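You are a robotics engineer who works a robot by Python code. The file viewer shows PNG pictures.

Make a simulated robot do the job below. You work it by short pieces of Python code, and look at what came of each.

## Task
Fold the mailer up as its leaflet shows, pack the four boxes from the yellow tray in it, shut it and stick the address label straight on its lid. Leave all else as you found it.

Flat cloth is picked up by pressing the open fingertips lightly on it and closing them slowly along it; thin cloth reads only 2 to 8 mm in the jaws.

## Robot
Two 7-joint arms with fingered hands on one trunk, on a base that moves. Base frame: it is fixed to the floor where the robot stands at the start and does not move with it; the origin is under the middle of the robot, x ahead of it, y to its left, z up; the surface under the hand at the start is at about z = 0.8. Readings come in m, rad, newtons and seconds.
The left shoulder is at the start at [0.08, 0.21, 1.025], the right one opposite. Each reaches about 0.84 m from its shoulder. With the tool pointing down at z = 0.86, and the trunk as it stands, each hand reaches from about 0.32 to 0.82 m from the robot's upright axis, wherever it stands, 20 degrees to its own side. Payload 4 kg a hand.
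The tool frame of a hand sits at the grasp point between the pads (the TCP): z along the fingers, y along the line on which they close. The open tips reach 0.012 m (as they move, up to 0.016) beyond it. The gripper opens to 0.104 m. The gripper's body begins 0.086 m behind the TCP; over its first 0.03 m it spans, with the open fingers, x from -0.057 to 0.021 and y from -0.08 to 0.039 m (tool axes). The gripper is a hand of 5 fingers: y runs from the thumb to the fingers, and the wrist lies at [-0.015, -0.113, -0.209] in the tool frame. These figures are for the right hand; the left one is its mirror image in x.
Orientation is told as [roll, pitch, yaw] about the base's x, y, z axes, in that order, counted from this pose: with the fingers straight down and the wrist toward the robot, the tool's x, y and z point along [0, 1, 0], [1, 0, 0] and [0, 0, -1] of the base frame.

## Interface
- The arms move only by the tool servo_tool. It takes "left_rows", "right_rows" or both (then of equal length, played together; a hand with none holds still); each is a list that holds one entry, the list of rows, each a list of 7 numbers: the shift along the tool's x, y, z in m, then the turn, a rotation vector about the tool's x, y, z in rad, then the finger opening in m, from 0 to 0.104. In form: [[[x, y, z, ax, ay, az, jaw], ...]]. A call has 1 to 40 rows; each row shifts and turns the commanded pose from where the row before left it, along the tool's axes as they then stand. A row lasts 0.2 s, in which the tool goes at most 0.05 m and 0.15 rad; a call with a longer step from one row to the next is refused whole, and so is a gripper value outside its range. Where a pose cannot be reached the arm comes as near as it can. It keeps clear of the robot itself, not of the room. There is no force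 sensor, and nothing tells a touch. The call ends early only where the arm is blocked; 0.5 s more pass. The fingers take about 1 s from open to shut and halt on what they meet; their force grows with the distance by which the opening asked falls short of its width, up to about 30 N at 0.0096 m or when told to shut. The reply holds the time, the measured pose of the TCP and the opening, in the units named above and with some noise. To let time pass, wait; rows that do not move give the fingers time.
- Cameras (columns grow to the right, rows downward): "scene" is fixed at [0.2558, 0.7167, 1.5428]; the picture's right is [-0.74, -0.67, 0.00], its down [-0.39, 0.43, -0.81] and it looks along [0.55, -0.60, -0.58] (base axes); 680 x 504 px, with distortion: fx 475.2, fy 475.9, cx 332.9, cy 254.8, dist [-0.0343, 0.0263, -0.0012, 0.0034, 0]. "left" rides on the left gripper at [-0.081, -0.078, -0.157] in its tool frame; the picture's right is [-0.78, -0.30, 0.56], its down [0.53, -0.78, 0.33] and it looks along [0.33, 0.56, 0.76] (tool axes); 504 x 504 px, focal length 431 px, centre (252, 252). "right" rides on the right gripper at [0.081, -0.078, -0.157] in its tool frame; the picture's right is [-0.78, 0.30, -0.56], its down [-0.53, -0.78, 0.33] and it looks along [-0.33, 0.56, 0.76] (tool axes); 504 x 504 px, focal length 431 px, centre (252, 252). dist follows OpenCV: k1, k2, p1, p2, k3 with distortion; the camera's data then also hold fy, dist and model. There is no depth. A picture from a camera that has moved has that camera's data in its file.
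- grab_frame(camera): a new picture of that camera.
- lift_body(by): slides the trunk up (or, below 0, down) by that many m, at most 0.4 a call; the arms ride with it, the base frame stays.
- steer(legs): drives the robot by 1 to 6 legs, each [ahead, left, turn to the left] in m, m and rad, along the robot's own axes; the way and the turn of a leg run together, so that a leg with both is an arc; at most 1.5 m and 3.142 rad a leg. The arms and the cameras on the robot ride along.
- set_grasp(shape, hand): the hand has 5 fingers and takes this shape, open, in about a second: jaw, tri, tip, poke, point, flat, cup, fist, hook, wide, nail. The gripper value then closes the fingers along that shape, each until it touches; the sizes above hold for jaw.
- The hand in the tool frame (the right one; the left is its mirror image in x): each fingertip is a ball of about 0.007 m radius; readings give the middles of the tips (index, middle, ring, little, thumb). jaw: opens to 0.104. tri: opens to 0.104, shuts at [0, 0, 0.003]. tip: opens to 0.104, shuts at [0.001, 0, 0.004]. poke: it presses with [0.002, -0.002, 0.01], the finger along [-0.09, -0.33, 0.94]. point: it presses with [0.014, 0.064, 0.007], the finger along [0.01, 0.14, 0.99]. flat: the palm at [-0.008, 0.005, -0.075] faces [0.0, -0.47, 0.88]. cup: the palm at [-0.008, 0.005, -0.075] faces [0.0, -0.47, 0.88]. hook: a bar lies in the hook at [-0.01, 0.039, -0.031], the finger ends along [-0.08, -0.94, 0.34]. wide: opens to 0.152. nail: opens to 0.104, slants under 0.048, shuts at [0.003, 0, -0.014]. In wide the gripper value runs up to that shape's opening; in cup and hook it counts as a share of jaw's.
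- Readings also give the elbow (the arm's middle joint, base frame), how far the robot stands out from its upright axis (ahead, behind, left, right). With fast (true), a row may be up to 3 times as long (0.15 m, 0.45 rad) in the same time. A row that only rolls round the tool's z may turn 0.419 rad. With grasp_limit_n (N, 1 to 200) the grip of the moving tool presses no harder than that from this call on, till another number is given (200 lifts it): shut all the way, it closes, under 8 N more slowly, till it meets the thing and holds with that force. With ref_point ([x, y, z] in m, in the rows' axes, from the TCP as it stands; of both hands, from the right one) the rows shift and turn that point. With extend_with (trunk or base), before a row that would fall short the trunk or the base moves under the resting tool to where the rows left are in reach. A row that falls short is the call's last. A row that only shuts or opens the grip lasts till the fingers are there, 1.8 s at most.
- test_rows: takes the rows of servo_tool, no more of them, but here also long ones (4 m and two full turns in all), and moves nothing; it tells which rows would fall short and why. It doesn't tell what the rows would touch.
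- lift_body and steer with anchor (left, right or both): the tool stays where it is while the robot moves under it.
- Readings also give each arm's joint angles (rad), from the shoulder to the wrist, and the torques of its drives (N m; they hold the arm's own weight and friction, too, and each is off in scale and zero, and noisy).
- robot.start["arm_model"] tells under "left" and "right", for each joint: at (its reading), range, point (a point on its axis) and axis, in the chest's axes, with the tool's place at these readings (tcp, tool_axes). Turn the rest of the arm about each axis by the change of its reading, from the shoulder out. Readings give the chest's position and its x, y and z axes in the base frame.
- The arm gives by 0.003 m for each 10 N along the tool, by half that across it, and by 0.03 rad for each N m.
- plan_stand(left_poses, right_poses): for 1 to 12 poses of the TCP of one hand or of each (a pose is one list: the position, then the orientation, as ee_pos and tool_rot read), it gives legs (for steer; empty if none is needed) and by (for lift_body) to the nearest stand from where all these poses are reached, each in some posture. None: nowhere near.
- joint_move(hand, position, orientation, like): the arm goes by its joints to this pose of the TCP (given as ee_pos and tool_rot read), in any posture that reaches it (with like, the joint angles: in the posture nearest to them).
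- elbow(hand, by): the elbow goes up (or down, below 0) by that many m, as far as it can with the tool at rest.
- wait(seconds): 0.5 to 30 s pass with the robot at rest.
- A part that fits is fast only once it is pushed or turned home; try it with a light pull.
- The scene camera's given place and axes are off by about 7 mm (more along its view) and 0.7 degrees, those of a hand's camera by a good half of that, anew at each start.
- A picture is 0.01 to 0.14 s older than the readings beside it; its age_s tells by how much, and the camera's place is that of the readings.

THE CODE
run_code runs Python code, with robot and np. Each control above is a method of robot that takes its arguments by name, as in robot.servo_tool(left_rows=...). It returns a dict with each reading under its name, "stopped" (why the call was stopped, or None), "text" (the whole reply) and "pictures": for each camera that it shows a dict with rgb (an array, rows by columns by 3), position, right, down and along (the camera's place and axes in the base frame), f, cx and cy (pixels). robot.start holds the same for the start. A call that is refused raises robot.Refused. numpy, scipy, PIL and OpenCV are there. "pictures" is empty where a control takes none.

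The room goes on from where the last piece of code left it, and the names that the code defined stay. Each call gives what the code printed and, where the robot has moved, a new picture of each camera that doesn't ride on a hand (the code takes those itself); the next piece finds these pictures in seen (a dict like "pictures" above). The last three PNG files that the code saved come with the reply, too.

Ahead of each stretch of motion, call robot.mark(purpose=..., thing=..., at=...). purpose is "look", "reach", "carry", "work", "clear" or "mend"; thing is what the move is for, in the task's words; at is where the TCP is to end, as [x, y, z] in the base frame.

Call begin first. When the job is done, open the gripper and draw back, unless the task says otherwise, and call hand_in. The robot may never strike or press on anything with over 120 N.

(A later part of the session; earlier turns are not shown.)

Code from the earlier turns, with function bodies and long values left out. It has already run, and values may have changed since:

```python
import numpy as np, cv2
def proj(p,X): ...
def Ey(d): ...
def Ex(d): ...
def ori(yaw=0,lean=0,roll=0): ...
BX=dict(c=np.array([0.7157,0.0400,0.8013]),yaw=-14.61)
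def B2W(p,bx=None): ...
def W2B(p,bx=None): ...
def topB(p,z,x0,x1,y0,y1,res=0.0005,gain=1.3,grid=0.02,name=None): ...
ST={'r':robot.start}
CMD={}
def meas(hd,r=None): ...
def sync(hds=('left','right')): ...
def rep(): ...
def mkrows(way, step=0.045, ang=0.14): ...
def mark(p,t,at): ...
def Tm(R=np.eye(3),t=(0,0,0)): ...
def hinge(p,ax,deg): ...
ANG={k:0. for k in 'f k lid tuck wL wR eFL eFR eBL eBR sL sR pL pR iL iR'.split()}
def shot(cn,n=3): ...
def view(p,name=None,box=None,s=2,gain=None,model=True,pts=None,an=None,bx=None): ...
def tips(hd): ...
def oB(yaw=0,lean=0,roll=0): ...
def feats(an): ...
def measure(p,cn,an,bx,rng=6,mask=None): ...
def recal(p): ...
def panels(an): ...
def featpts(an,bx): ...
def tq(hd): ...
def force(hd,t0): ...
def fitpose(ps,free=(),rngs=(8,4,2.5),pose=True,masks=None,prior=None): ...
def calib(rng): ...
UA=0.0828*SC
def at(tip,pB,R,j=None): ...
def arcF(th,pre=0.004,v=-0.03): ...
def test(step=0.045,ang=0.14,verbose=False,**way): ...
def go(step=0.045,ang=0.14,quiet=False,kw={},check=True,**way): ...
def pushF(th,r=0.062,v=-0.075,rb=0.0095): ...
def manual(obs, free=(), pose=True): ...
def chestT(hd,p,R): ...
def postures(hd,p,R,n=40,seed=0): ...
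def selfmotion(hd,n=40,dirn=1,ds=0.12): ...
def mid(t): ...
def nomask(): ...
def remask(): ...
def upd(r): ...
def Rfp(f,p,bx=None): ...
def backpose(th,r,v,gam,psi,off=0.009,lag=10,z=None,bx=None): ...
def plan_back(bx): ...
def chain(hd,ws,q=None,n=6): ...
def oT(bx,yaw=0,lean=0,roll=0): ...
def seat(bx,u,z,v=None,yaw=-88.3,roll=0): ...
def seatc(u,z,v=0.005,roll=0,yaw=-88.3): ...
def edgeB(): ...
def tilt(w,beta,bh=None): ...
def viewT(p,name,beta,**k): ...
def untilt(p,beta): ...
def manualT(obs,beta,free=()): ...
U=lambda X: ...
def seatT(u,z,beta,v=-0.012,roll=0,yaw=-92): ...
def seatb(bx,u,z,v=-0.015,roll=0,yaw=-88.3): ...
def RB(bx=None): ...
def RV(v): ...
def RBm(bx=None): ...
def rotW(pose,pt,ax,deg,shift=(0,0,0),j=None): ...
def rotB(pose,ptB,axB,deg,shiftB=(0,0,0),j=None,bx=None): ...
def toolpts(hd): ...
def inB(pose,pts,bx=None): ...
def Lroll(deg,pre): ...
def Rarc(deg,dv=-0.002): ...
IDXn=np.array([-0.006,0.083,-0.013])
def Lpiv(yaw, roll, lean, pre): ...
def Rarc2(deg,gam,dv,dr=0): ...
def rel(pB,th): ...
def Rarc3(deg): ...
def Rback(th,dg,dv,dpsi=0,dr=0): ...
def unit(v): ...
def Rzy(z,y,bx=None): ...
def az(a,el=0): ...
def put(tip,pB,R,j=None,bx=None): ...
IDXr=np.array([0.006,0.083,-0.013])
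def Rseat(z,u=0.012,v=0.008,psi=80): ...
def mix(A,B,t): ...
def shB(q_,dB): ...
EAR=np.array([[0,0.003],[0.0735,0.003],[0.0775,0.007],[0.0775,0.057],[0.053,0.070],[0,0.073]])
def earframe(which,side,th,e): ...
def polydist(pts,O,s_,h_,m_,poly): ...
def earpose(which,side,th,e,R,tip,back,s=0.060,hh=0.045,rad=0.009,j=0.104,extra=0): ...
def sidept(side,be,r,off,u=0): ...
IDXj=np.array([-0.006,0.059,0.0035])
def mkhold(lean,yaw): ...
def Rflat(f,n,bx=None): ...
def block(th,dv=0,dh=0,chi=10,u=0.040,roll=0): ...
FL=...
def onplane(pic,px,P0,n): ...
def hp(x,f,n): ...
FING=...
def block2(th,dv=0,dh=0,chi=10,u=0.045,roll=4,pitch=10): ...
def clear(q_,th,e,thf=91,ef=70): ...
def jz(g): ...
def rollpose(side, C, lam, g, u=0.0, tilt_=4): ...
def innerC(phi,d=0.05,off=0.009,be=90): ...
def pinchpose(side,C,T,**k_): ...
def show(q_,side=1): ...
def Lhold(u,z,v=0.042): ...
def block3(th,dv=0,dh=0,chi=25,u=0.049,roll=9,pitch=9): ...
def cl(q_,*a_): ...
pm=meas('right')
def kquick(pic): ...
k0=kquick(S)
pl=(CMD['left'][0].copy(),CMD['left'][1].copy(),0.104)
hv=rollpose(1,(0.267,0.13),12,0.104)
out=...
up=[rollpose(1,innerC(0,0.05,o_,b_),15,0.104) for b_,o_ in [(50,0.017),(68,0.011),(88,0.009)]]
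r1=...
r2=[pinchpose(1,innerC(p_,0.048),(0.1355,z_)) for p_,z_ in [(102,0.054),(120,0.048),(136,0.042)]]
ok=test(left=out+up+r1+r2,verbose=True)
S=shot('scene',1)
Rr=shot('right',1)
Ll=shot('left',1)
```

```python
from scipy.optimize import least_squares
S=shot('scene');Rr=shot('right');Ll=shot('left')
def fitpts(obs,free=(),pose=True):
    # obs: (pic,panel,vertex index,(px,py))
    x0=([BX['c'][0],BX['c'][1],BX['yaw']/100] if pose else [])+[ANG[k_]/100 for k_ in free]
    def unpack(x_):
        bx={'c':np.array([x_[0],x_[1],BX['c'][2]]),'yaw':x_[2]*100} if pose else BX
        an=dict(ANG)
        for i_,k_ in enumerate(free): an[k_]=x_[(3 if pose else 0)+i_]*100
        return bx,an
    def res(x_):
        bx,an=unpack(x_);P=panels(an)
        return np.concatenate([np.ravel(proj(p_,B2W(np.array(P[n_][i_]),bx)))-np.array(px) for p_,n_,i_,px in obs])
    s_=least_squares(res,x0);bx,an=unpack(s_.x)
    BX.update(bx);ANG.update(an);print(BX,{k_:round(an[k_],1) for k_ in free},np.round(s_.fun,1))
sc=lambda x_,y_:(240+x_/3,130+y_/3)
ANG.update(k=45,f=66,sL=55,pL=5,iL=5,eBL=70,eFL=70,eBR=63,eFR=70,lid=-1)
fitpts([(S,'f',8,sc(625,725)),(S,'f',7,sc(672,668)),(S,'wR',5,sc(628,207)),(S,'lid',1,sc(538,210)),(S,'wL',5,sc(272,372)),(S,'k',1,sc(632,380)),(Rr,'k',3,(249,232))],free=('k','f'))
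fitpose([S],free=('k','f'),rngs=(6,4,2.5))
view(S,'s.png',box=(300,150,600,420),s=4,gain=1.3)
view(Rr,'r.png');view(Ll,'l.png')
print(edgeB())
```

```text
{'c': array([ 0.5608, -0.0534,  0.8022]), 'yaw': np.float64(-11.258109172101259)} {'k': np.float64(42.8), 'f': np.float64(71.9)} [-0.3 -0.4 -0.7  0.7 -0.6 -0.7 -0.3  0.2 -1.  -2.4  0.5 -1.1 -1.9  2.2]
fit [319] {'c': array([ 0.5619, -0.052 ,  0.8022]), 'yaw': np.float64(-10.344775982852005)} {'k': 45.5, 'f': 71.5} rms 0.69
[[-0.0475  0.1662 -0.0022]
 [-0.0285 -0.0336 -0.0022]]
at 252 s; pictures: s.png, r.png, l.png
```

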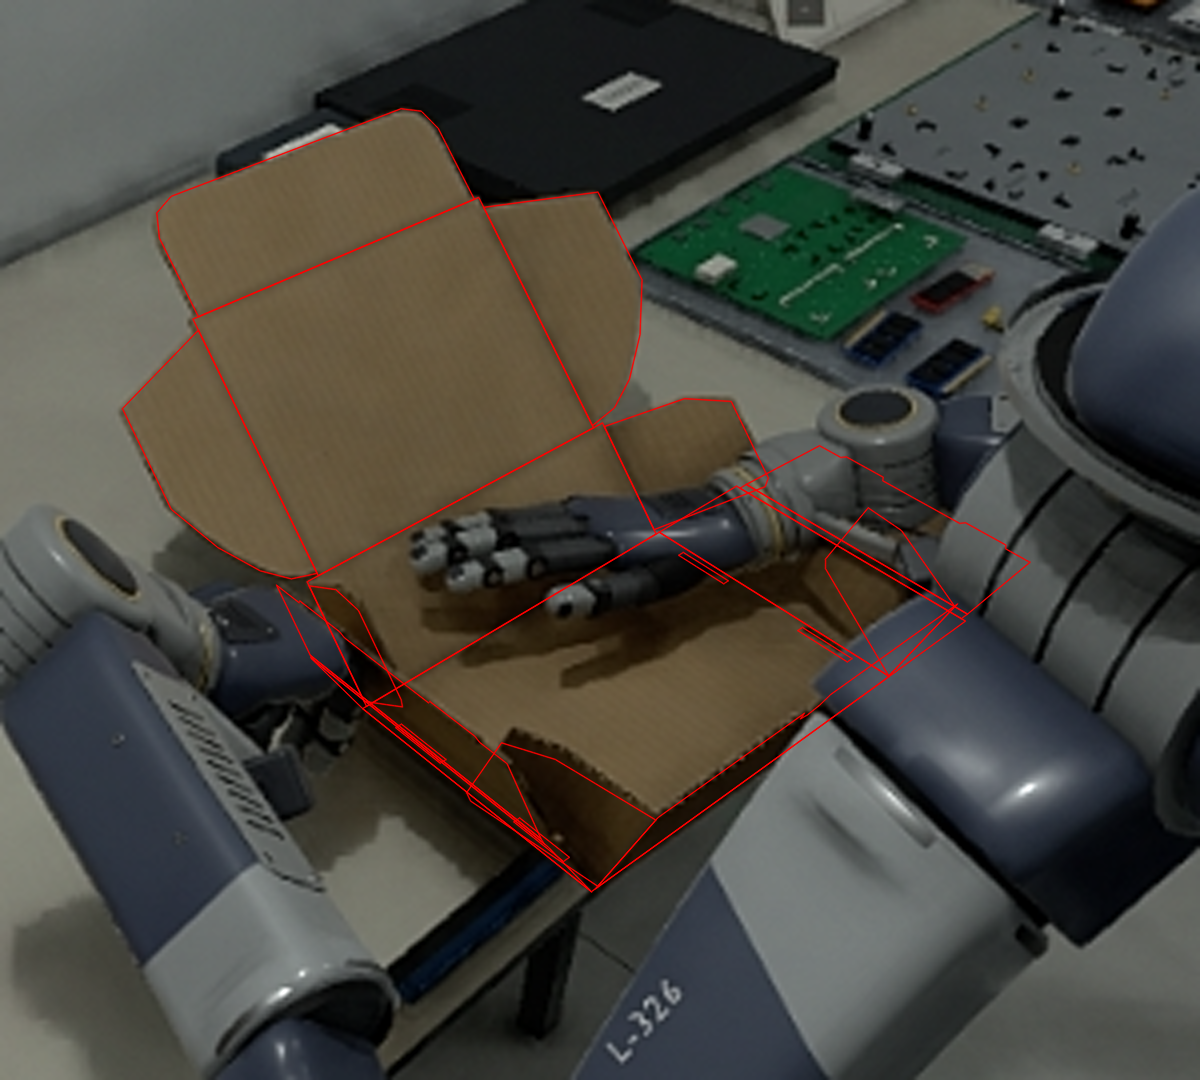

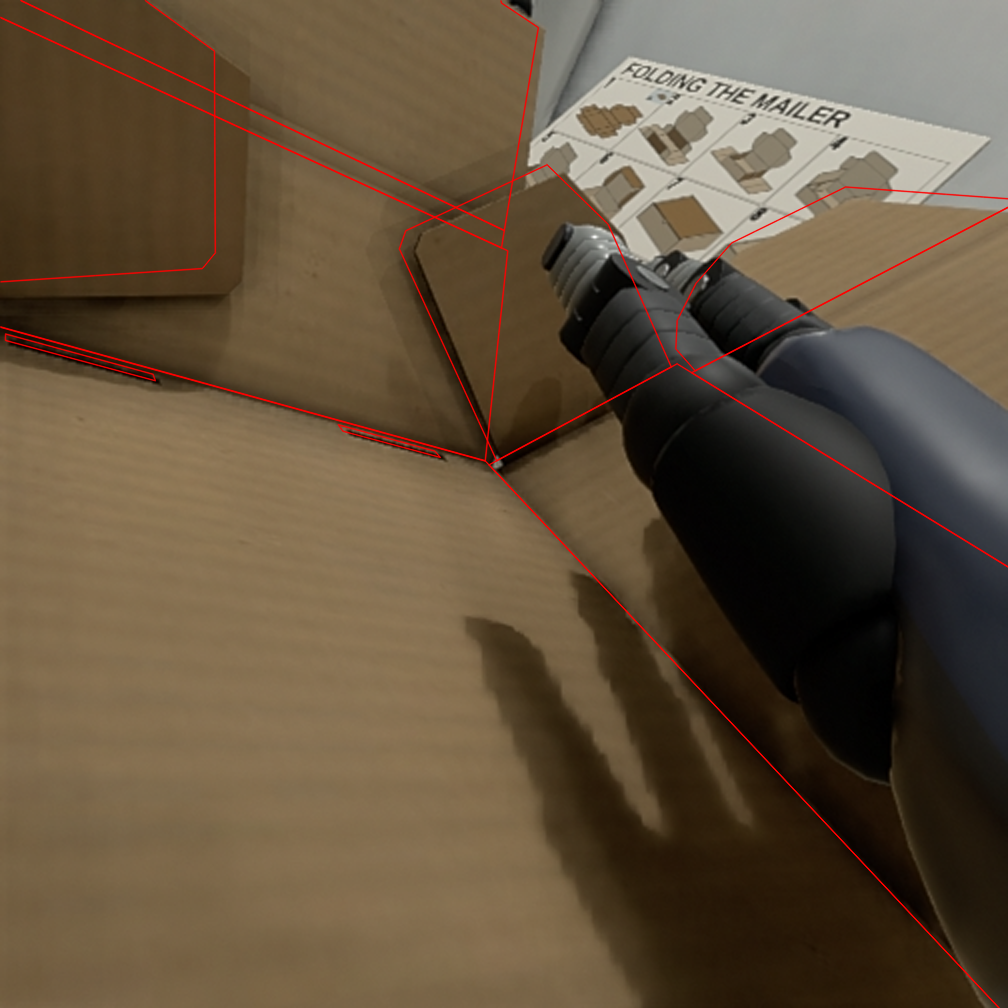

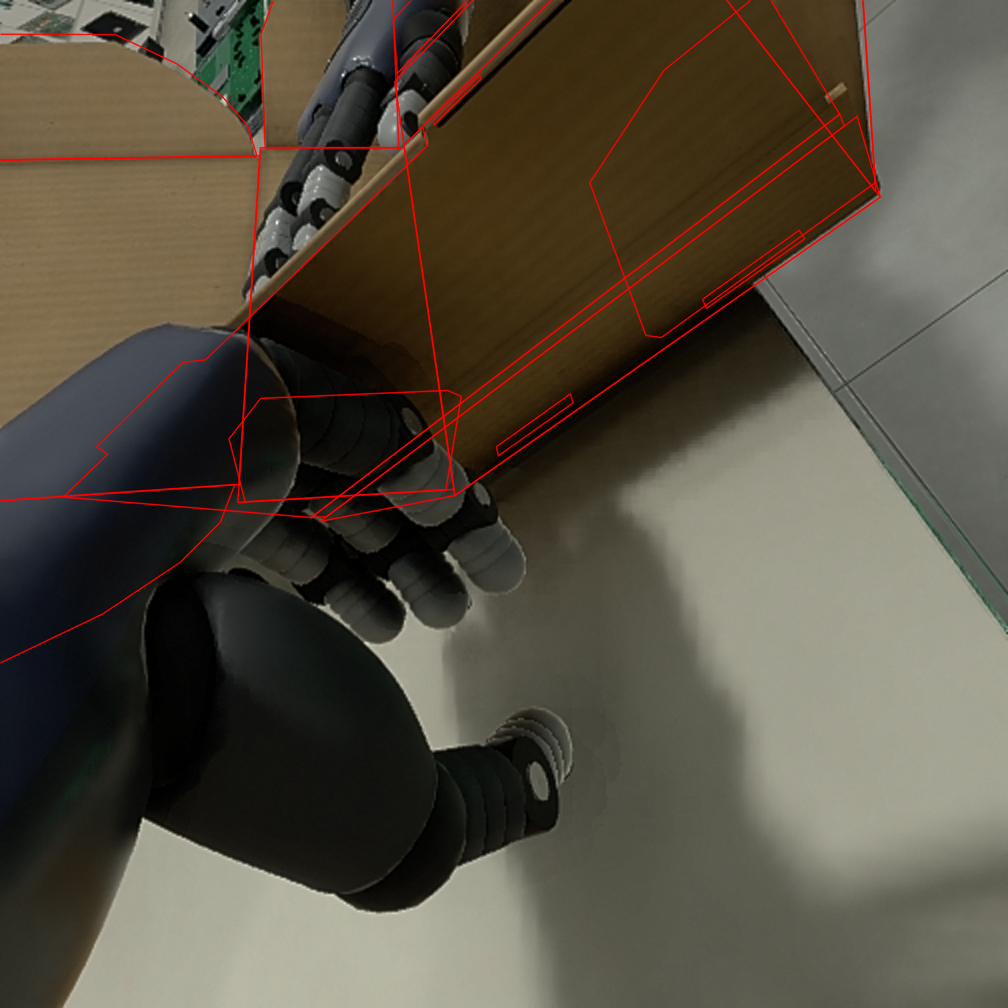

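```python
pR,RR=meas('right')
for nm,px,x_ in [('IP disc',(470,985),0.011),('IP',(485,985),0.002),('prox mid',(575,935),0.003),('MCP',(665,875),0.005),('thenar',(780,750),0.005),('thenar in',(660,700),0.005),('idx PIP',(708,297),0.014),('idx DIP',(655,318),0.013),('idx tip',(636,355),0.006)]:
    P=onplane(Rr,(px[0]/2,px[1]/2),pR+RR@np.array([x_,0,0]),RR[:,0]);print(nm,np.round((P-pR)@RR,4))
print(np.round([W2B(p_) for p_ in tips('right')],3),np.round([W2B(p_) for p_ in tips('left')],3))
print(np.round(inB(meas('right'),[[-0.015,-0.113,-0.209],[0.081,-0.078,-0.157],[-0.015,-0.05,-0.13]]),3))
print(np.round(toolpts('left'),4),ST['r']['left_finger_gap'])
ANG.update(sL=60,pL=4,iL=4,eFL=75,eBL=72)
fitpose([S,Rr,Ll],free=('k','f','sL','iL','eFL','eBL','eBR'),rngs=(8,5,2.5))
view(Rr,'r.png');view(Ll,'l.png')
```

```text
IP disc [ 0.011  -0.0655 -0.0321]
IP [ 0.002  -0.0635 -0.0216]
prox mid [ 0.003  -0.0554 -0.0427]
MCP [ 0.005  -0.0479 -0.0613]
thenar [ 0.005  -0.0324 -0.0779]
thenar in [ 0.005  -0.0209 -0.0525]
idx PIP [ 0.014   0.0699 -0.0505]
idx DIP [ 0.013   0.0796 -0.03  ]
idx tip [ 0.006   0.0836 -0.0142]
[[0.07  0.073 0.073]
 [0.095 0.075 0.072]
 [0.112 0.06  0.065]
 [0.121 0.028 0.051]
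 [0.026 0.042 0.072]] [[0.031 0.21  0.053]
 [0.049 0.212 0.054]
 [0.066 0.211 0.059]
 [0.079 0.213 0.072]
 [0.032 0.26  0.046]]
[[-0.005 -0.197  0.076]
 [-0.074 -0.105  0.08 ]
 [ 0.027 -0.103  0.056]]
[[-0.0062  0.0261  0.0029]
 [ 0.0114  0.0263  0.0027]
 [ 0.0288  0.0289  0.    ]
 [ 0.043   0.0301 -0.0122]
 [-0.0014 -0.0234  0.0023]] 0.0397
fit [327, 64, 107] {'c': array([ 0.5619, -0.0539,  0.8022]), 'yaw': np.float64(-10.63928153843477)} {'k': 44.2, 'f': 71.0, 'sL': 58.1, 'iL': 10.4, 'eFL': 77.1, 'eBL': 70.6, 'eBR': 63.6} rms 0.79
at 252 s; pictures: r.png, l.png
```

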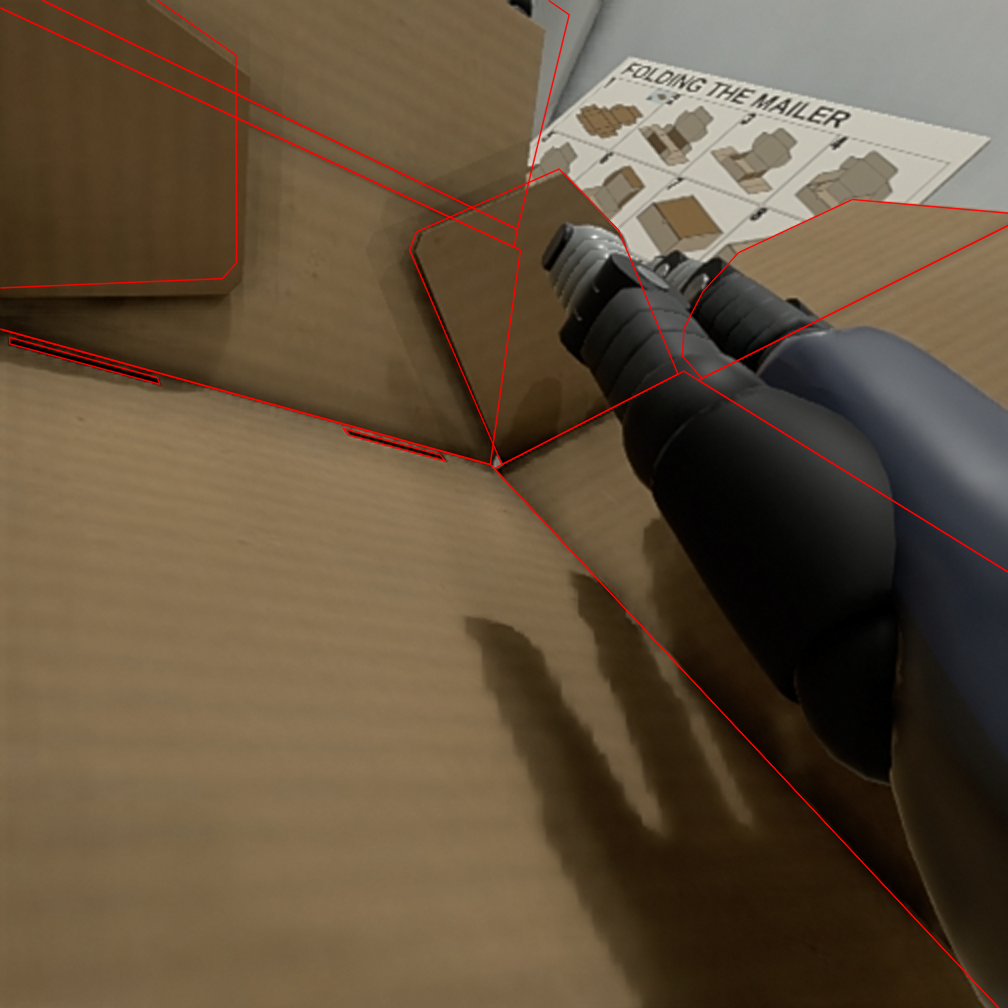

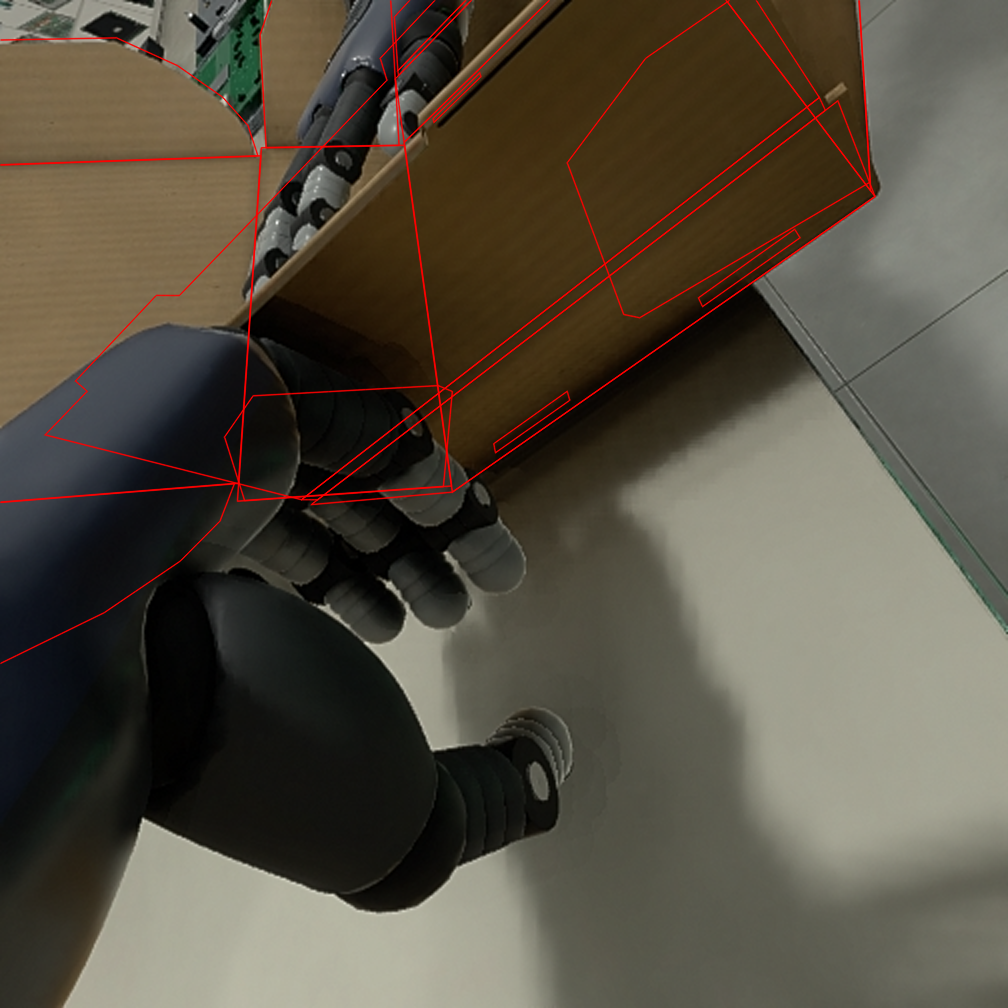

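```python
S=shot('scene'); Rr=shot('right'); Ll=shot('left')
view(S,'s.png',box=(240,130,600,504),s=3,gain=1.2)
view(Rr,'r.png',s=2)
view(Ll,'l.png',s=2)
print(BX,ANG)
```

```text
{'c': array([ 0.5619, -0.0539,  0.8022]), 'yaw': np.float64(-10.63928153843477)} {'f': np.float64(70.95090129332245), 'k': np.float64(44.22207393439416), 'lid': -1, 'tuck': np.float64(-0.6263811292034808), 'wL': 0.0, 'wR': np.float64(35.13399743070529), 'eFL': np.float64(77.08603499125093), 'eFR': 70, 'eBL': np.float64(70.61549146620632), 'eBR': np.float64(63.62948041061683), 'sL': np.float64(58.11203852114312), 'sR': 0, 'pL': 4, 'pR': 0.0, 'iL': np.float64(10.367989188265017), 'iR': 0.0}
at 252 s; pictures: s.png, r.png, l.png
```

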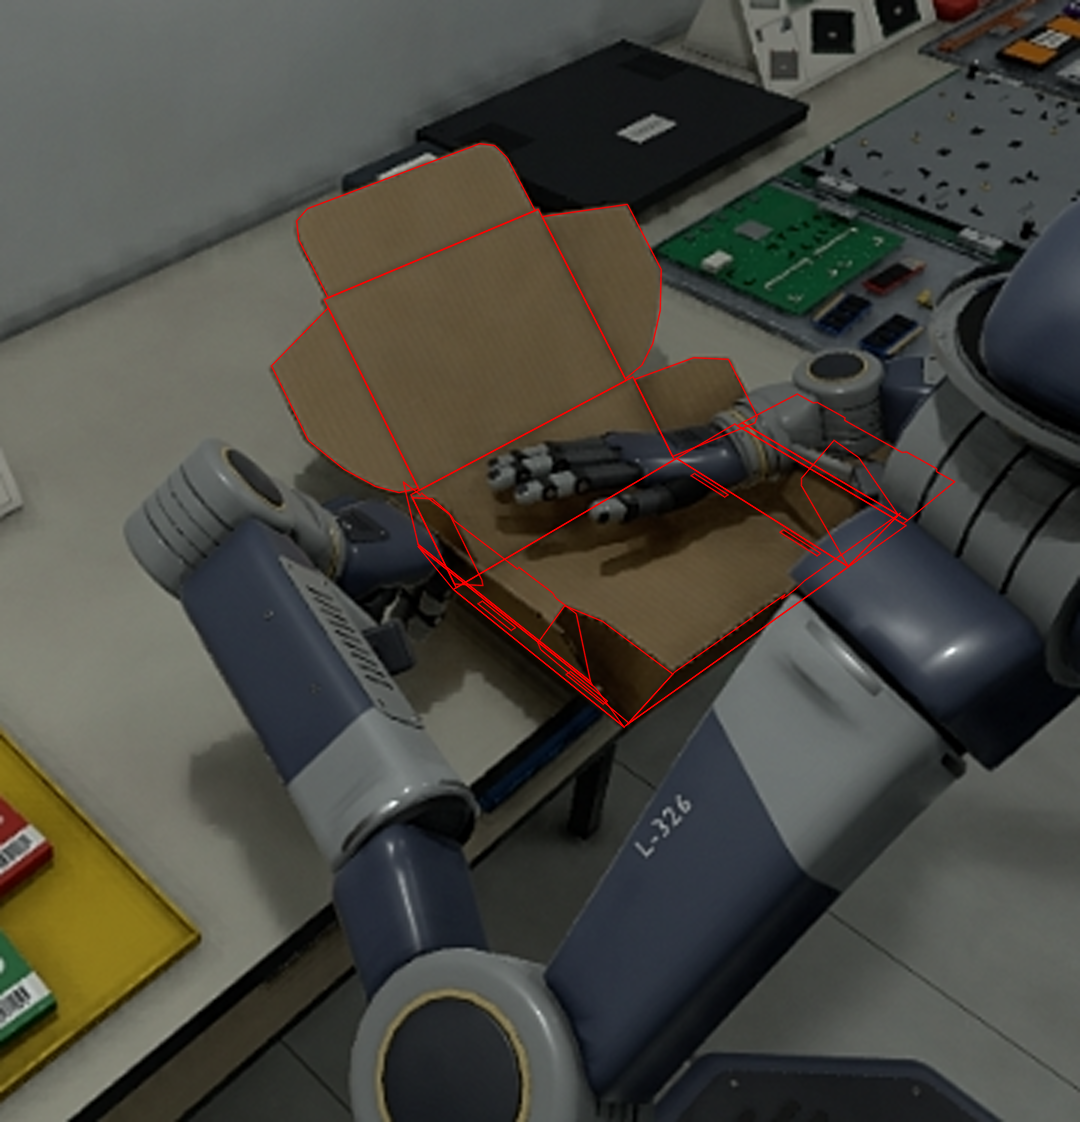

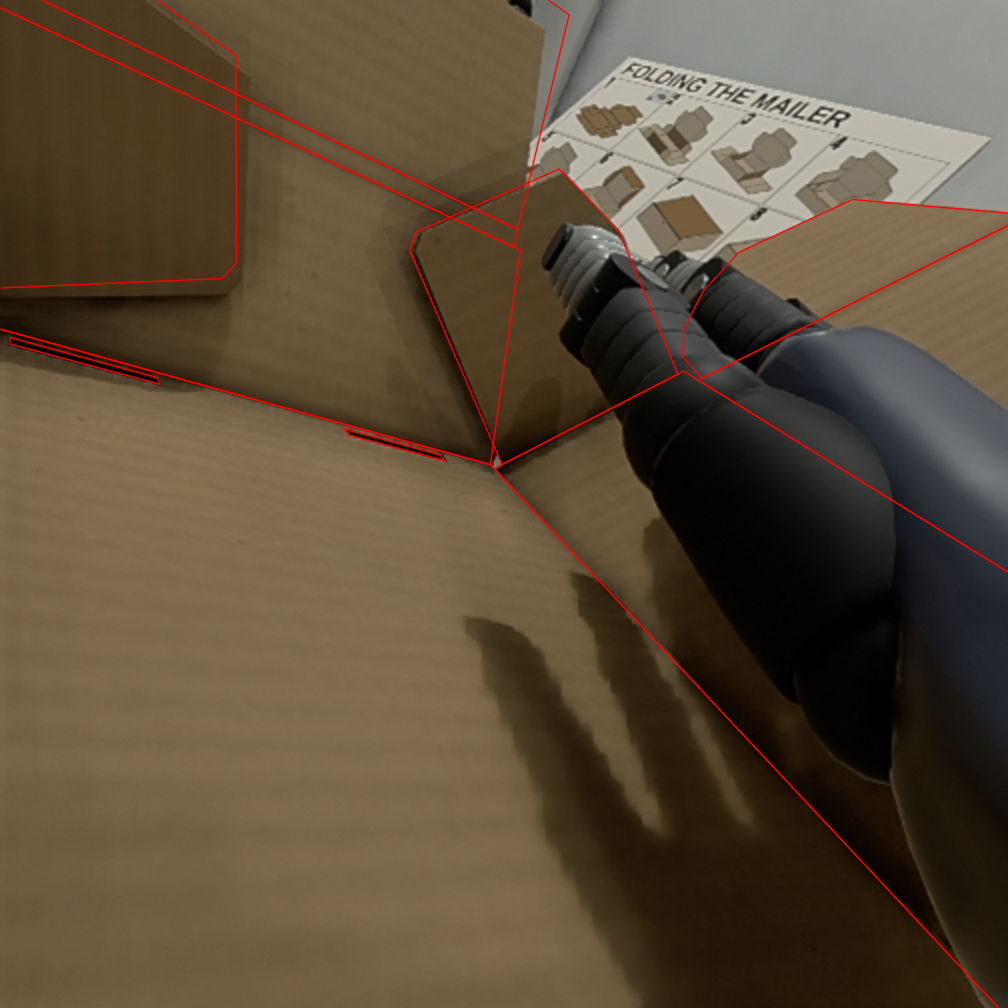

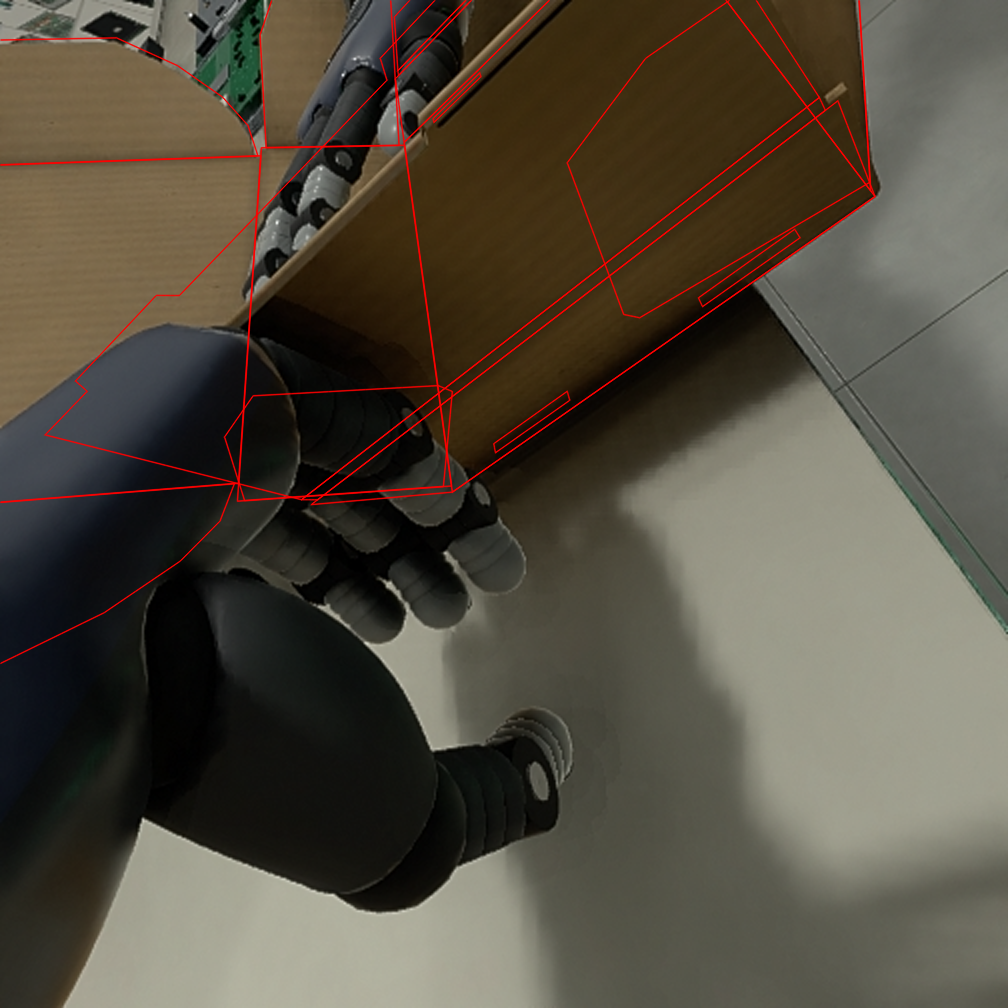

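```python
print(IDXr,IDXn,IDXj, list(panels(ANG).keys()))
TH=np.array([[0,-0.084,-0.015,.007],[0.003,-0.066,-0.032,.009],[0.005,-0.048,-0.061,.011],[0.005,-0.032,-0.078,.017]])
def chain(P,n=6): return np.vstack([np.linspace(P[i],P[i+1],n,endpoint=False) for i in range(len(P)-1)]+[P[-1:]])
THc=chain(TH,10)
def fing(x,sh=0):return chain(np.array([[x,0.083-sh*.3,-0.014-sh,.007],[x,0.080-sh*.3,-0.030-sh*.7,.008],[x,0.070-sh*.5,-0.05-sh*.4,.009],[x,0.029,-0.076,.012]]),3)
BODY=np.vstack([fing(0.006),fing(-0.011),fing(-0.028,0.004),fing(-0.044,0.018),
  chain(np.array([[-0.044,0.02,-0.082,.014],[-0.04,-0.02,-0.105,.018],[-0.03,-0.05,-0.13,.02]]),4),
  chain(np.array([[-0.015,-0.055,-0.135,.03],[-0.015,-0.113,-0.209,.04]]),4),[[0.081,-0.078,-0.157,.025]]])
def Upose(u0,v0,psi,lam,rho,z=0.007):
    y_=az(psi,-lam); zz=np.array(az(psi+180,-(90-lam)))
    zz=RV(np.array(y_)*np.radians(rho))@zz
    return put((0.006,0.083,-0.014),(u0,v0,z),Rzy(zz,y_),0.152)
def earpts(th,e,which='k',side=-1):
    o,ds,dh,nn=earframe(which,side,th,e)
    sh=chain(np.array([[0,.073],[.053,.070],[.0775,.057]]),27)
    return o+sh[:,:1]*ds+sh[:,1:]*dh,sh[:,0]
def thumbgap(q,th,e):
    P=inB(q,THc[:,:3]);E,s_=earpts(th,e)
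    D=np.linalg.norm(P[:,None]-E[None],axis=2)-THc[:,3:4]
    i,j=np.unravel_index(D.argmin(),D.shape)
    return round(D[i,j],4),round(i/10,1),round(s_[j],3),np.round(unit(E[j]-P[i]),2)
q=Upose(0.015,-0.03,110,30,15);print(np.round(inB(q,[[0.006,0.083,-0.014],[0,-0.084,-0.015],[0.003,-0.066,-0.032],[0.005,-0.048,-0.061],[-0.015,-0.113,-0.209]]),3))
q=Upose(0.015,-0.03,110,30,-15);print(np.round(inB(q,[[0.006,0.083,-0.014],[0,-0.084,-0.015],[0.003,-0.066,-0.032],[0.005,-0.048,-0.061],[-0.015,-0.113,-0.209]]),3))
rep()
```

```text
[ 0.006  0.083 -0.013] [-0.006  0.083 -0.013] [-0.006   0.059   0.0035] ['base', '_T', 'f', 'k', 'lid', 'tuck', 'wL', 'eFL', 'eBL', 'sL', 'pL', 'iL', 'slot-1L', 'slot1L', 'wR', 'eFR', 'eBR', 'sR', 'pR', 'iR', 'slot-1R', 'slot1R']
[[ 0.015 -0.03   0.007]
 [ 0.07  -0.164  0.09 ]
 [ 0.063 -0.141  0.096]
 [ 0.058 -0.111  0.112]
 [ 0.108 -0.079  0.263]]
[[ 0.015 -0.03   0.007]
 [ 0.069 -0.163  0.093]
 [ 0.054 -0.143  0.097]
 [ 0.035 -0.119  0.112]
 [ 0.012 -0.109  0.273]]
left B [0.0339 0.239  0.0523] err mm [-0.2  0.1 -0.3] rot [-0.3 -0.4 -0.1] gap 0.0397 q [ 1.23  0.85 -1.45  1.59  1.6  -1.39 -1.36]
right B [ 0.0431  0.0232 -0.007 ] err mm [ 1.9 -0.8  0. ] rot [-0.1  0.2 -0. ] gap 0.0001 q [ 1.41  0.56 -1.98  1.46  2.12 -0.69 -1.55]
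t 252.3 stopped None base [0.1974, 0.0248, -0.103] chest [0.204, 0.0263, 1.2031]
at 252 s; pictures: none, as the robot has not moved
```

```python
def pclear(P,r,an,names):
    pn=panels(an);out={}
    for k in names:
        X=pn[k];O=X[0];s_=unit(X[1]-X[0]);m_=unit(np.linalg.svd(X-X.mean(0))[2][2]);h_=np.cross(m_,s_)
        poly=np.c_[(X-O)@s_,(X-O)@h_]
        d=polydist(P,O,s_,h_,m_,poly)-r;out[k]=(round(d.min(),3),int(d.argmin()))
    return out
def thumbgap(q,th,e,full=False):
    P=inB(q,THf[:,:3]);E,s_=earpts(th,e)
    D=np.linalg.norm(P[:,None]-E[None],axis=2)-THf[:,3:4]
    i,j=np.unravel_index(D.argmin(),D.shape)
    return round(D[i,j],4),round(i/20,2),round(s_[j],3),np.round(unit(E[j]-P[i]),2)
THf=chain(TH,20)
def solveU(u0,v0,rho,th,e,s,gap=0.0,x0=(115,30)):
    o,ds,dh,nn=earframe('k',-1,th,e);E=o+s*ds+(0.073-0.003*s/0.053)*dh
    def rs(x):
        q=Upose(u0,v0,x[0],x[1],rho);P=inB(q,chain(TH,200)[:,:3]);rr=chain(TH,200)[:,3]
        i=(np.linalg.norm(P-E,axis=1)-rr).argmin();d=P[i]-E
        return [(np.sign(d@dh)*np.linalg.norm(d)-rr[i]-gap)*1000,(d@ds)*1000]
    so=least_squares(rs,x0,diff_step=3e-3);return so.x
for u0,v0,rho in [(0.015,-0.035,-22),(0.015,-0.045,-22),(0.02,-0.04,-28)]:
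    print('---',u0,v0,rho)
    x=(130,35)
    for th,e,s in [(44,64,.04),(55,70,.04),(66,80,.038),(78,90,.036),(88,90,.035),(88,110,.037)]:
        x=solveU(u0,v0,rho,th,e,s,x0=x);q=Upose(u0,v0,x[0],x[1],rho)
        an=dict(ANG,k=th,eBR=e)
        print(th,e,np.round(x,1),thumbgap(q,th,e),'body',pclear(inB(q,BODY[:,:3]),BODY[:,3],an,['lid','wR','k','eFR','eBR']),'th',pclear(inB(q,THc[:,:3]),THc[:,3],an,['lid','wR']))
```

```text
--- 0.015 -0.035 -22
44 64 [133.4  23.9] (np.float64(-0.0), np.float64(0.55), np.float64(0.039), array([-0.32, -0.52, -0.79])) body {'lid': (np.float64(0.091), 39), 'wR': (np.float64(0.099), 49), 'k': (np.float64(0.047), 20), 'eFR': (np.float64(0.08), 9), 'eBR': (np.float64(0.069), 49)} th {'lid': (np.float64(0.031), 0), 'wR': (np.float64(0.006), 0)}
55 70 [131.   25.4] (np.float64(-0.0), np.float64(1.0), np.float64(0.039), array([-0.36, -0.33, -0.87])) body {'lid': (np.float64(0.078), 39), 'wR': (np.float64(0.083), 49), 'k': (np.float64(0.046), 20), 'eFR': (np.float64(0.079), 54), 'eBR': (np.float64(0.066), 49)} th {'lid': (np.float64(0.028), 0), 'wR': (np.float64(-0.0), 0)}
66 80 [130.   21.5] (np.float64(-0.0), np.float64(1.55), np.float64(0.035), array([-0.34,  0.31, -0.89])) body {'lid': (np.float64(0.059), 40), 'wR': (np.float64(0.05), 50), 'k': (np.float64(0.045), 20), 'eFR': (np.float64(0.077), 54), 'eBR': (np.float64(0.054), 9)} th {'lid': (np.float64(0.021), 9), 'wR': (np.float64(0.002), 9)}
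78 90 [131.1  15.1] (np.float64(-0.0001), np.float64(2.65), np.float64(0.033), array([-0.18,  0.2 , -0.96])) body {'lid': (np.float64(0.022), 44), 'wR': (np.float64(-0.011), 52), 'k': (np.float64(0.036), 40), 'eFR': (np.float64(0.075), 9), 'eBR': (np.float64(0.033), 9)} th {'lid': (np.float64(0.014), 16), 'wR': (np.float64(-0.003), 18)}
88 90 [121.2   8.3] (np.float64(0.0005), np.float64(3.0), np.float64(0.033), array([ 0.07,  0.8 , -0.6 ])) body {'lid': (np.float64(0.001), 44), 'wR': (np.float64(-0.032), 50), 'k': (np.float64(0.019), 40), 'eFR': (np.float64(0.066), 9), 'eBR': (np.float64(0.026), 9)} th {'lid': (np.float64(0.025), 29), 'wR': (np.float64(0.003), 29)}
88 110 [122.4  14.1] (np.float64(0.0108), np.float64(3.0), np.float64(0.031), array([ 0.26,  0.62, -0.74])) body {'lid': (np.float64(0.007), 44), 'wR': (np.float64(-0.027), 51), 'k': (np.float64(0.025), 39), 'eFR': (np.float64(0.069), 54), 'eBR': (np.float64(0.011), 9)} th {'lid': (np.float64(0.022), 25), 'wR': (np.float64(-0.001), 23)}
--- 0.015 -0.045 -22
44 64 [138.2  23.1] (np.float64(-0.0), np.float64(0.95), np.float64(0.039), array([-0.27, -0.57, -0.78])) body {'lid': (np.float64(0.089), 40), 'wR': (np.float64(0.089), 49), 'k': (np.float64(0.049), 20), 'eFR': (np.float64(0.073), 9), 'eBR': (np.float64(0.062), 49)} th {'lid': (np.float64(0.027), 0), 'wR': (np.float64(-0.002), 0)}
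55 70 [136.2  23. ] (np.float64(-0.0), np.float64(1.3), np.float64(0.037), array([-0.43, -0.06, -0.9 ])) body {'lid': (np.float64(0.075), 40), 'wR': (np.float64(0.068), 49), 'k': (np.float64(0.048), 20), 'eFR': (np.float64(0.072), 9), 'eBR': (np.float64(0.058), 49)} th {'lid': (np.float64(0.024), 4), 'wR': (np.float64(-0.001), 5)}
66 80 [142.2  16. ] (np.float64(-0.0007), np.float64(1.65), np.float64(0.012), array([-0.38,  0.5 , -0.78])) body {'lid': (np.float64(0.041), 49), 'wR': (np.float64(0.013), 52), 'k': (np.float64(0.049), 20), 'eFR': (np.float64(0.074), 9), 'eBR': (np.float64(0.039), 9)} th {'lid': (np.float64(0.007), 14), 'wR': (np.float64(-0.008), 16)}
78 90 [131.4  11.9] (np.float64(0.0007), np.float64(3.0), np.float64(0.035), array([-0.12,  0.71, -0.69])) body {'lid': (np.float64(0.017), 44), 'wR': (np.float64(-0.022), 51), 'k': (np.float64(0.031), 40), 'eFR': (np.float64(0.066), 9), 'eBR': (np.float64(0.02), 9)} th {'lid': (np.float64(0.023), 24), 'wR': (np.float64(0.001), 25)}
88 90 [123.4  11.4] (np.float64(0.0079), np.float64(3.0), np.float64(0.033), array([-0.02,  0.76, -0.64])) body {'lid': (np.float64(0.002), 44), 'wR': (np.float64(-0.031), 50), 'k': (np.float64(0.022), 39), 'eFR': (np.float64(0.061), 9), 'eBR': (np.float64(0.019), 9)} th {'lid': (np.float64(0.026), 30), 'wR': (np.float64(-0.001), 29)}
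88 110 [125.5  18.3] (np.float64(0.0175), np.float64(3.0), np.float64(0.029), array([ 0.23,  0.56, -0.8 ])) body {'lid': (np.float64(0.009), 44), 'wR': (np.float64(-0.023), 51), 'k': (np.float64(0.028), 39), 'eFR': (np.float64(0.066), 9), 'eBR': (np.float64(0.008), 9)} th {'lid': (np.float64(0.023), 26), 'wR': (np.float64(-0.007), 22)}
--- 0.02 -0.04 -28
44 64 [136.   23.2] (np.float64(-0.0), np.float64(0.95), np.float64(0.039), array([-0.3 , -0.58, -0.75])) body {'lid': (np.float64(0.092), 40), 'wR': (np.float64(0.09), 49), 'k': (np.float64(0.046), 20), 'eFR': (np.float64(0.073), 9), 'eBR': (np.float64(0.058), 49)} th {'lid': (np.float64(0.027), 0), 'wR': (np.float64(-0.003), 0)}
55 70 [134.5  23.3] (np.float64(-0.0), np.float64(1.35), np.float64(0.039), array([-0.48, -0.24, -0.84])) body {'lid': (np.float64(0.078), 40), 'wR': (np.float64(0.069), 49), 'k': (np.float64(0.046), 20), 'eFR': (np.float64(0.072), 9), 'eBR': (np.float64(0.054), 49)} th {'lid': (np.float64(0.022), 4), 'wR': (np.float64(-0.003), 5)}
66 80 [142.5  16.8] (np.float64(-0.0009), np.float64(1.4), np.float64(0.0), array([-0.32,  0.5 , -0.81])) body {'lid': (np.float64(0.044), 49), 'wR': (np.float64(0.014), 51), 'k': (np.float64(0.048), 20), 'eFR': (np.float64(0.075), 9), 'eBR': (np.float64(0.039), 9)} th {'lid': (np.float64(0.003), 14), 'wR': (np.float64(-0.009), 16)}
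78 90 [133.1  15.1] (np.float64(-0.0), np.float64(3.0), np.float64(0.035), array([-0.15,  0.43, -0.89])) body {'lid': (np.float64(0.023), 44), 'wR': (np.float64(-0.012), 51), 'k': (np.float64(0.037), 40), 'eFR': (np.float64(0.069), 9), 'eBR': (np.float64(0.023), 9)} th {'lid': (np.float64(0.017), 17), 'wR': (np.float64(-0.004), 22)}
88 90 [123.   11.7] (np.float64(0.0055), np.float64(3.0), np.float64(0.033), array([ 0.01,  0.79, -0.62])) body {'lid': (np.float64(0.007), 44), 'wR': (np.float64(-0.029), 50), 'k': (np.float64(0.025), 39), 'eFR': (np.float64(0.062), 9), 'eBR': (np.float64(0.02), 9)} th {'lid': (np.float64(0.026), 29), 'wR': (np.float64(0.0), 28)}
88 110 [124.4  18.2] (np.float64(0.0156), np.float64(3.0), np.float64(0.031), array([ 0.22,  0.61, -0.76])) body {'lid': (np.float64(0.014), 44), 'wR': (np.float64(-0.019), 51), 'k': (np.float64(0.03), 38), 'eFR': (np.float64(0.066), 9), 'eBR': (np.float64(0.007), 9)} th {'lid': (np.float64(0.023), 24), 'wR': (np.float64(-0.006), 22)}
at 252 s; pictures: none, as the robot has not moved
```

```python
def rot2(P,c,a):
    d=P[:,1:3]-c;o=P.copy();o[:,1]=c[0]+d[:,0]*np.cos(a)-d[:,1]*np.sin(a);o[:,2]=c[1]+d[:,0]*np.sin(a)+d[:,1]*np.cos(a);return o
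from scipy.optimize import brentq
def handm(g,side=-1):
    # sphere model of the jaw hand, right (side=-1) or left
    parts={}
    for nm,x,dz,mz in (('i',0.006,0,0),('m',-0.011,0.001,0),('r',-0.028,-0.003,-0.002),('l',-0.043,-0.021,-0.008)):
        P=np.array([[x,0.059,0.003+dz,.007],[x,0.061,-0.015+dz*.8,.008],[x,0.058,-0.0375+dz*.6,.009],[x,0.029,-0.076+mz,.012]])
        c=P[-1,1:3];a=brentq(lambda a:rot2(P,c,a)[0,1]-(g/2+0.007),-0.7,0.9)
        Q=rot2(P,c,a);Q[:3,2]+=(jz(min(g,.104))+dz-Q[0,2])*np.array([1,.7,.4])*(g<=.104)
        parts[nm]=chain(Q,4)
    P=np.array([[0,-0.06,0.002,.007],[0.003,-0.048,-0.021,.009],[0.005,-0.038,-0.054,.012],[0.005,-0.028,-0.075,.017]])
    c=np.array([-0.02,-0.09]);a=brentq(lambda a:rot2(P,c,a)[0,1]+(g/2+0.008),-0.9,0.7)
    Q=rot2(P,c,a);Q[:3,2]+=(jz(min(g,.104))-0.001-Q[0,2])*np.array([1,.7,.4])*(g<=.104)
    parts['t']=chain(Q,4)
    parts['palm']=np.vstack([chain(np.array([[x,0.02,-0.082,.014],[x*.8-0.003,-0.02,-0.103,.018],[x*.5-0.008,-0.05,-0.13,.022]]),4) for x in (0.006,-0.018,-0.042)])
    parts['wrist']=chain(np.array([[-0.015,-0.06,-0.14,.028],[-0.015,-0.113,-0.209,.042]]),4)
    parts['cam']=np.array([[0.081,-0.078,-0.157,.025],[0.05,-0.075,-0.155,.015]])
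    if side>0:
        for k in parts:parts[k]=parts[k]*[-1,1,1,1]
    return parts
def report(q,an,names,side=-1,thr=0.015):
    H=handm(q[2],side);out=[]
    for k,P in H.items():
        X=inB(q,P[:,:3]);c=pclear(X,P[:,3],an,names);tb=(X[:,2]-P[:,3]).min()+0.0017
        s=' '.join(f'{n}:{v[0]*1000:.0f}@{v[1]}' for n,v in c.items() if v[0]<thr)
        if tb<thr: s+=f' tab:{tb*1000:.0f}'
        if s: out.append(f'{k}[{s.strip()}]')
    return ' '.join(out)
def Fpose(T,I,tilt):
    # thumb tip T, index tip I (B frame); tilt = angle of tool z from the plane through T-I and the vertical
    T=np.array(T,float);I=np.array(I,float);L=np.linalg.norm(I-T);g=np.sqrt(L**2-0.006**2)-0.015
    d=unit(I-T);dn=unit(np.array([0,0,-1.])+d*d[2]);sd=np.cross(d,dn);sd*=np.sign(sd[1])
    z_=dn*np.cos(np.radians(tilt))+sd*np.sin(np.radians(tilt));x_=np.cross(d,z_)
    y_=unit(d-x_*0.006/L)
    return put((0,-g/2-0.008,jz(g)-0.001),T,Rzy(z_,y_),g)
NM=['k','lid','wR','eBR','eFR','f']
for T,I in [((0.026,-0.104,0.007),(0.093,-0.098,0.052)),((0.022,-0.106,0.007),(0.093,-0.098,0.052))]:
  for tilt in (40,48,55):
    q=Fpose(T,I,tilt);print(T,tilt,'g',round(q[2],3),'z',np.round(RBm().T@q[1][:,2],2),'wrist',np.round(inB(q,[[-0.015,-0.113,-0.209],[0.081,-0.078,-0.157]]),3).tolist())
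    print('   88:',report(q,dict(ANG,k=88,eBR=120),NM))
    q2=rotB(q,(UA,0,0),(0,1,0),44,j=q[2]);print('   44:',report(q2,dict(ANG,k=44,eBR=120),NM))
```

```text
(0.026, -0.104, 0.007) 40 g 0.066 z [ 0.37  0.68 -0.64] wrist [[-0.109, -0.262, 0.098], [-0.095, -0.156, 0.138]]
   88: i[k:-5@7 lid:-3@6 wR:-9@10 eBR:-3@7] m[k:4@6 lid:13@7 wR:8@10 eBR:4@6] r[k:14@1 eBR:14@1] t[eBR:5@0 tab:2] palm[wR:7@0]
   44: i[k:-5@7 lid:-3@6 wR:-9@10 eBR:-3@7] m[k:4@6 lid:13@7 wR:8@10 eBR:4@6 tab:12] r[k:14@1 eBR:14@1 tab:3] l[tab:6] t[eBR:5@0] palm[wR:7@0]
(0.026, -0.104, 0.007) 48 g 0.066 z [ 0.3   0.77 -0.56] wrist [[-0.095, -0.282, 0.08], [-0.089, -0.18, 0.132]]
   88: i[k:-3@7 lid:1@6 wR:-0@10 eBR:-3@7] m[k:7@6 eBR:7@6] t[eBR:5@0 tab:2] palm[wR:12@0]
   44: i[k:-3@7 lid:1@6 wR:-0@10 eBR:-3@7] m[k:7@6 eBR:7@6 tab:10] r[tab:-0] l[tab:-1] t[eBR:5@0] palm[wR:12@0]
(0.026, -0.104, 0.007) 55 g 0.066 z [ 0.24  0.84 -0.48] wrist [[-0.082, -0.296, 0.062], [-0.082, -0.2, 0.124]]
   88: i[k:-1@7 lid:4@6 wR:5@6 eBR:-1@7] m[k:9@6 eBR:9@6] t[eBR:5@0 tab:2]
   44: i[k:-1@7 lid:4@6 wR:5@6 eBR:-1@7] m[k:9@6 eBR:9@6 tab:9] r[tab:-3] l[tab:-6] t[eBR:5@0]
(0.022, -0.106, 0.007) 40 g 0.069 z [ 0.33  0.68 -0.65] wrist [[-0.105, -0.267, 0.103], [-0.093, -0.16, 0.142]]
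   88: i[k:-5@7 lid:-2@6 wR:-8@10 eBR:-3@7] m[k:5@6 lid:14@7 wR:9@10 eBR:5@6] t[eBR:8@0 tab:2] palm[wR:6@0]
   44: i[k:-5@7 lid:-2@6 wR:-8@10 eBR:-3@7] m[k:5@6 lid:14@7 wR:9@10 eBR:5@6 tab:11] r[tab:3] l[tab:5] t[eBR:8@0] palm[wR:6@0]
(0.022, -0.106, 0.007) 48 g 0.069 z [ 0.27  0.78 -0.57] wrist [[-0.092, -0.286, 0.084], [-0.086, -0.184, 0.136]]
   88: i[k:-3@7 lid:1@6 wR:0@10 eBR:-3@7] m[k:7@6 eBR:7@6] t[eBR:8@0 tab:2] palm[wR:12@0]
   44: i[k:-3@7 lid:1@6 wR:0@10 eBR:-3@7] m[k:7@6 eBR:7@6 tab:10] r[tab:-0] l[tab:-1] t[eBR:8@0] palm[wR:12@0]
(0.022, -0.106, 0.007) 55 g 0.069 z [ 0.21  0.85 -0.49] wrist [[-0.079, -0.3, 0.066], [-0.079, -0.204, 0.128]]
   88: i[k:-0@7 lid:4@6 wR:5@6 eBR:-0@7] m[k:10@6 eBR:10@6] t[eBR:8@0 tab:2]
   44: i[k:-0@7 lid:4@6 wR:5@6 eBR:-0@7] m[k:10@6 eBR:10@6 tab:9] r[tab:-3] l[tab:-6] t[eBR:8@0]
at 252 s; pictures: none, as the robot has not moved
```

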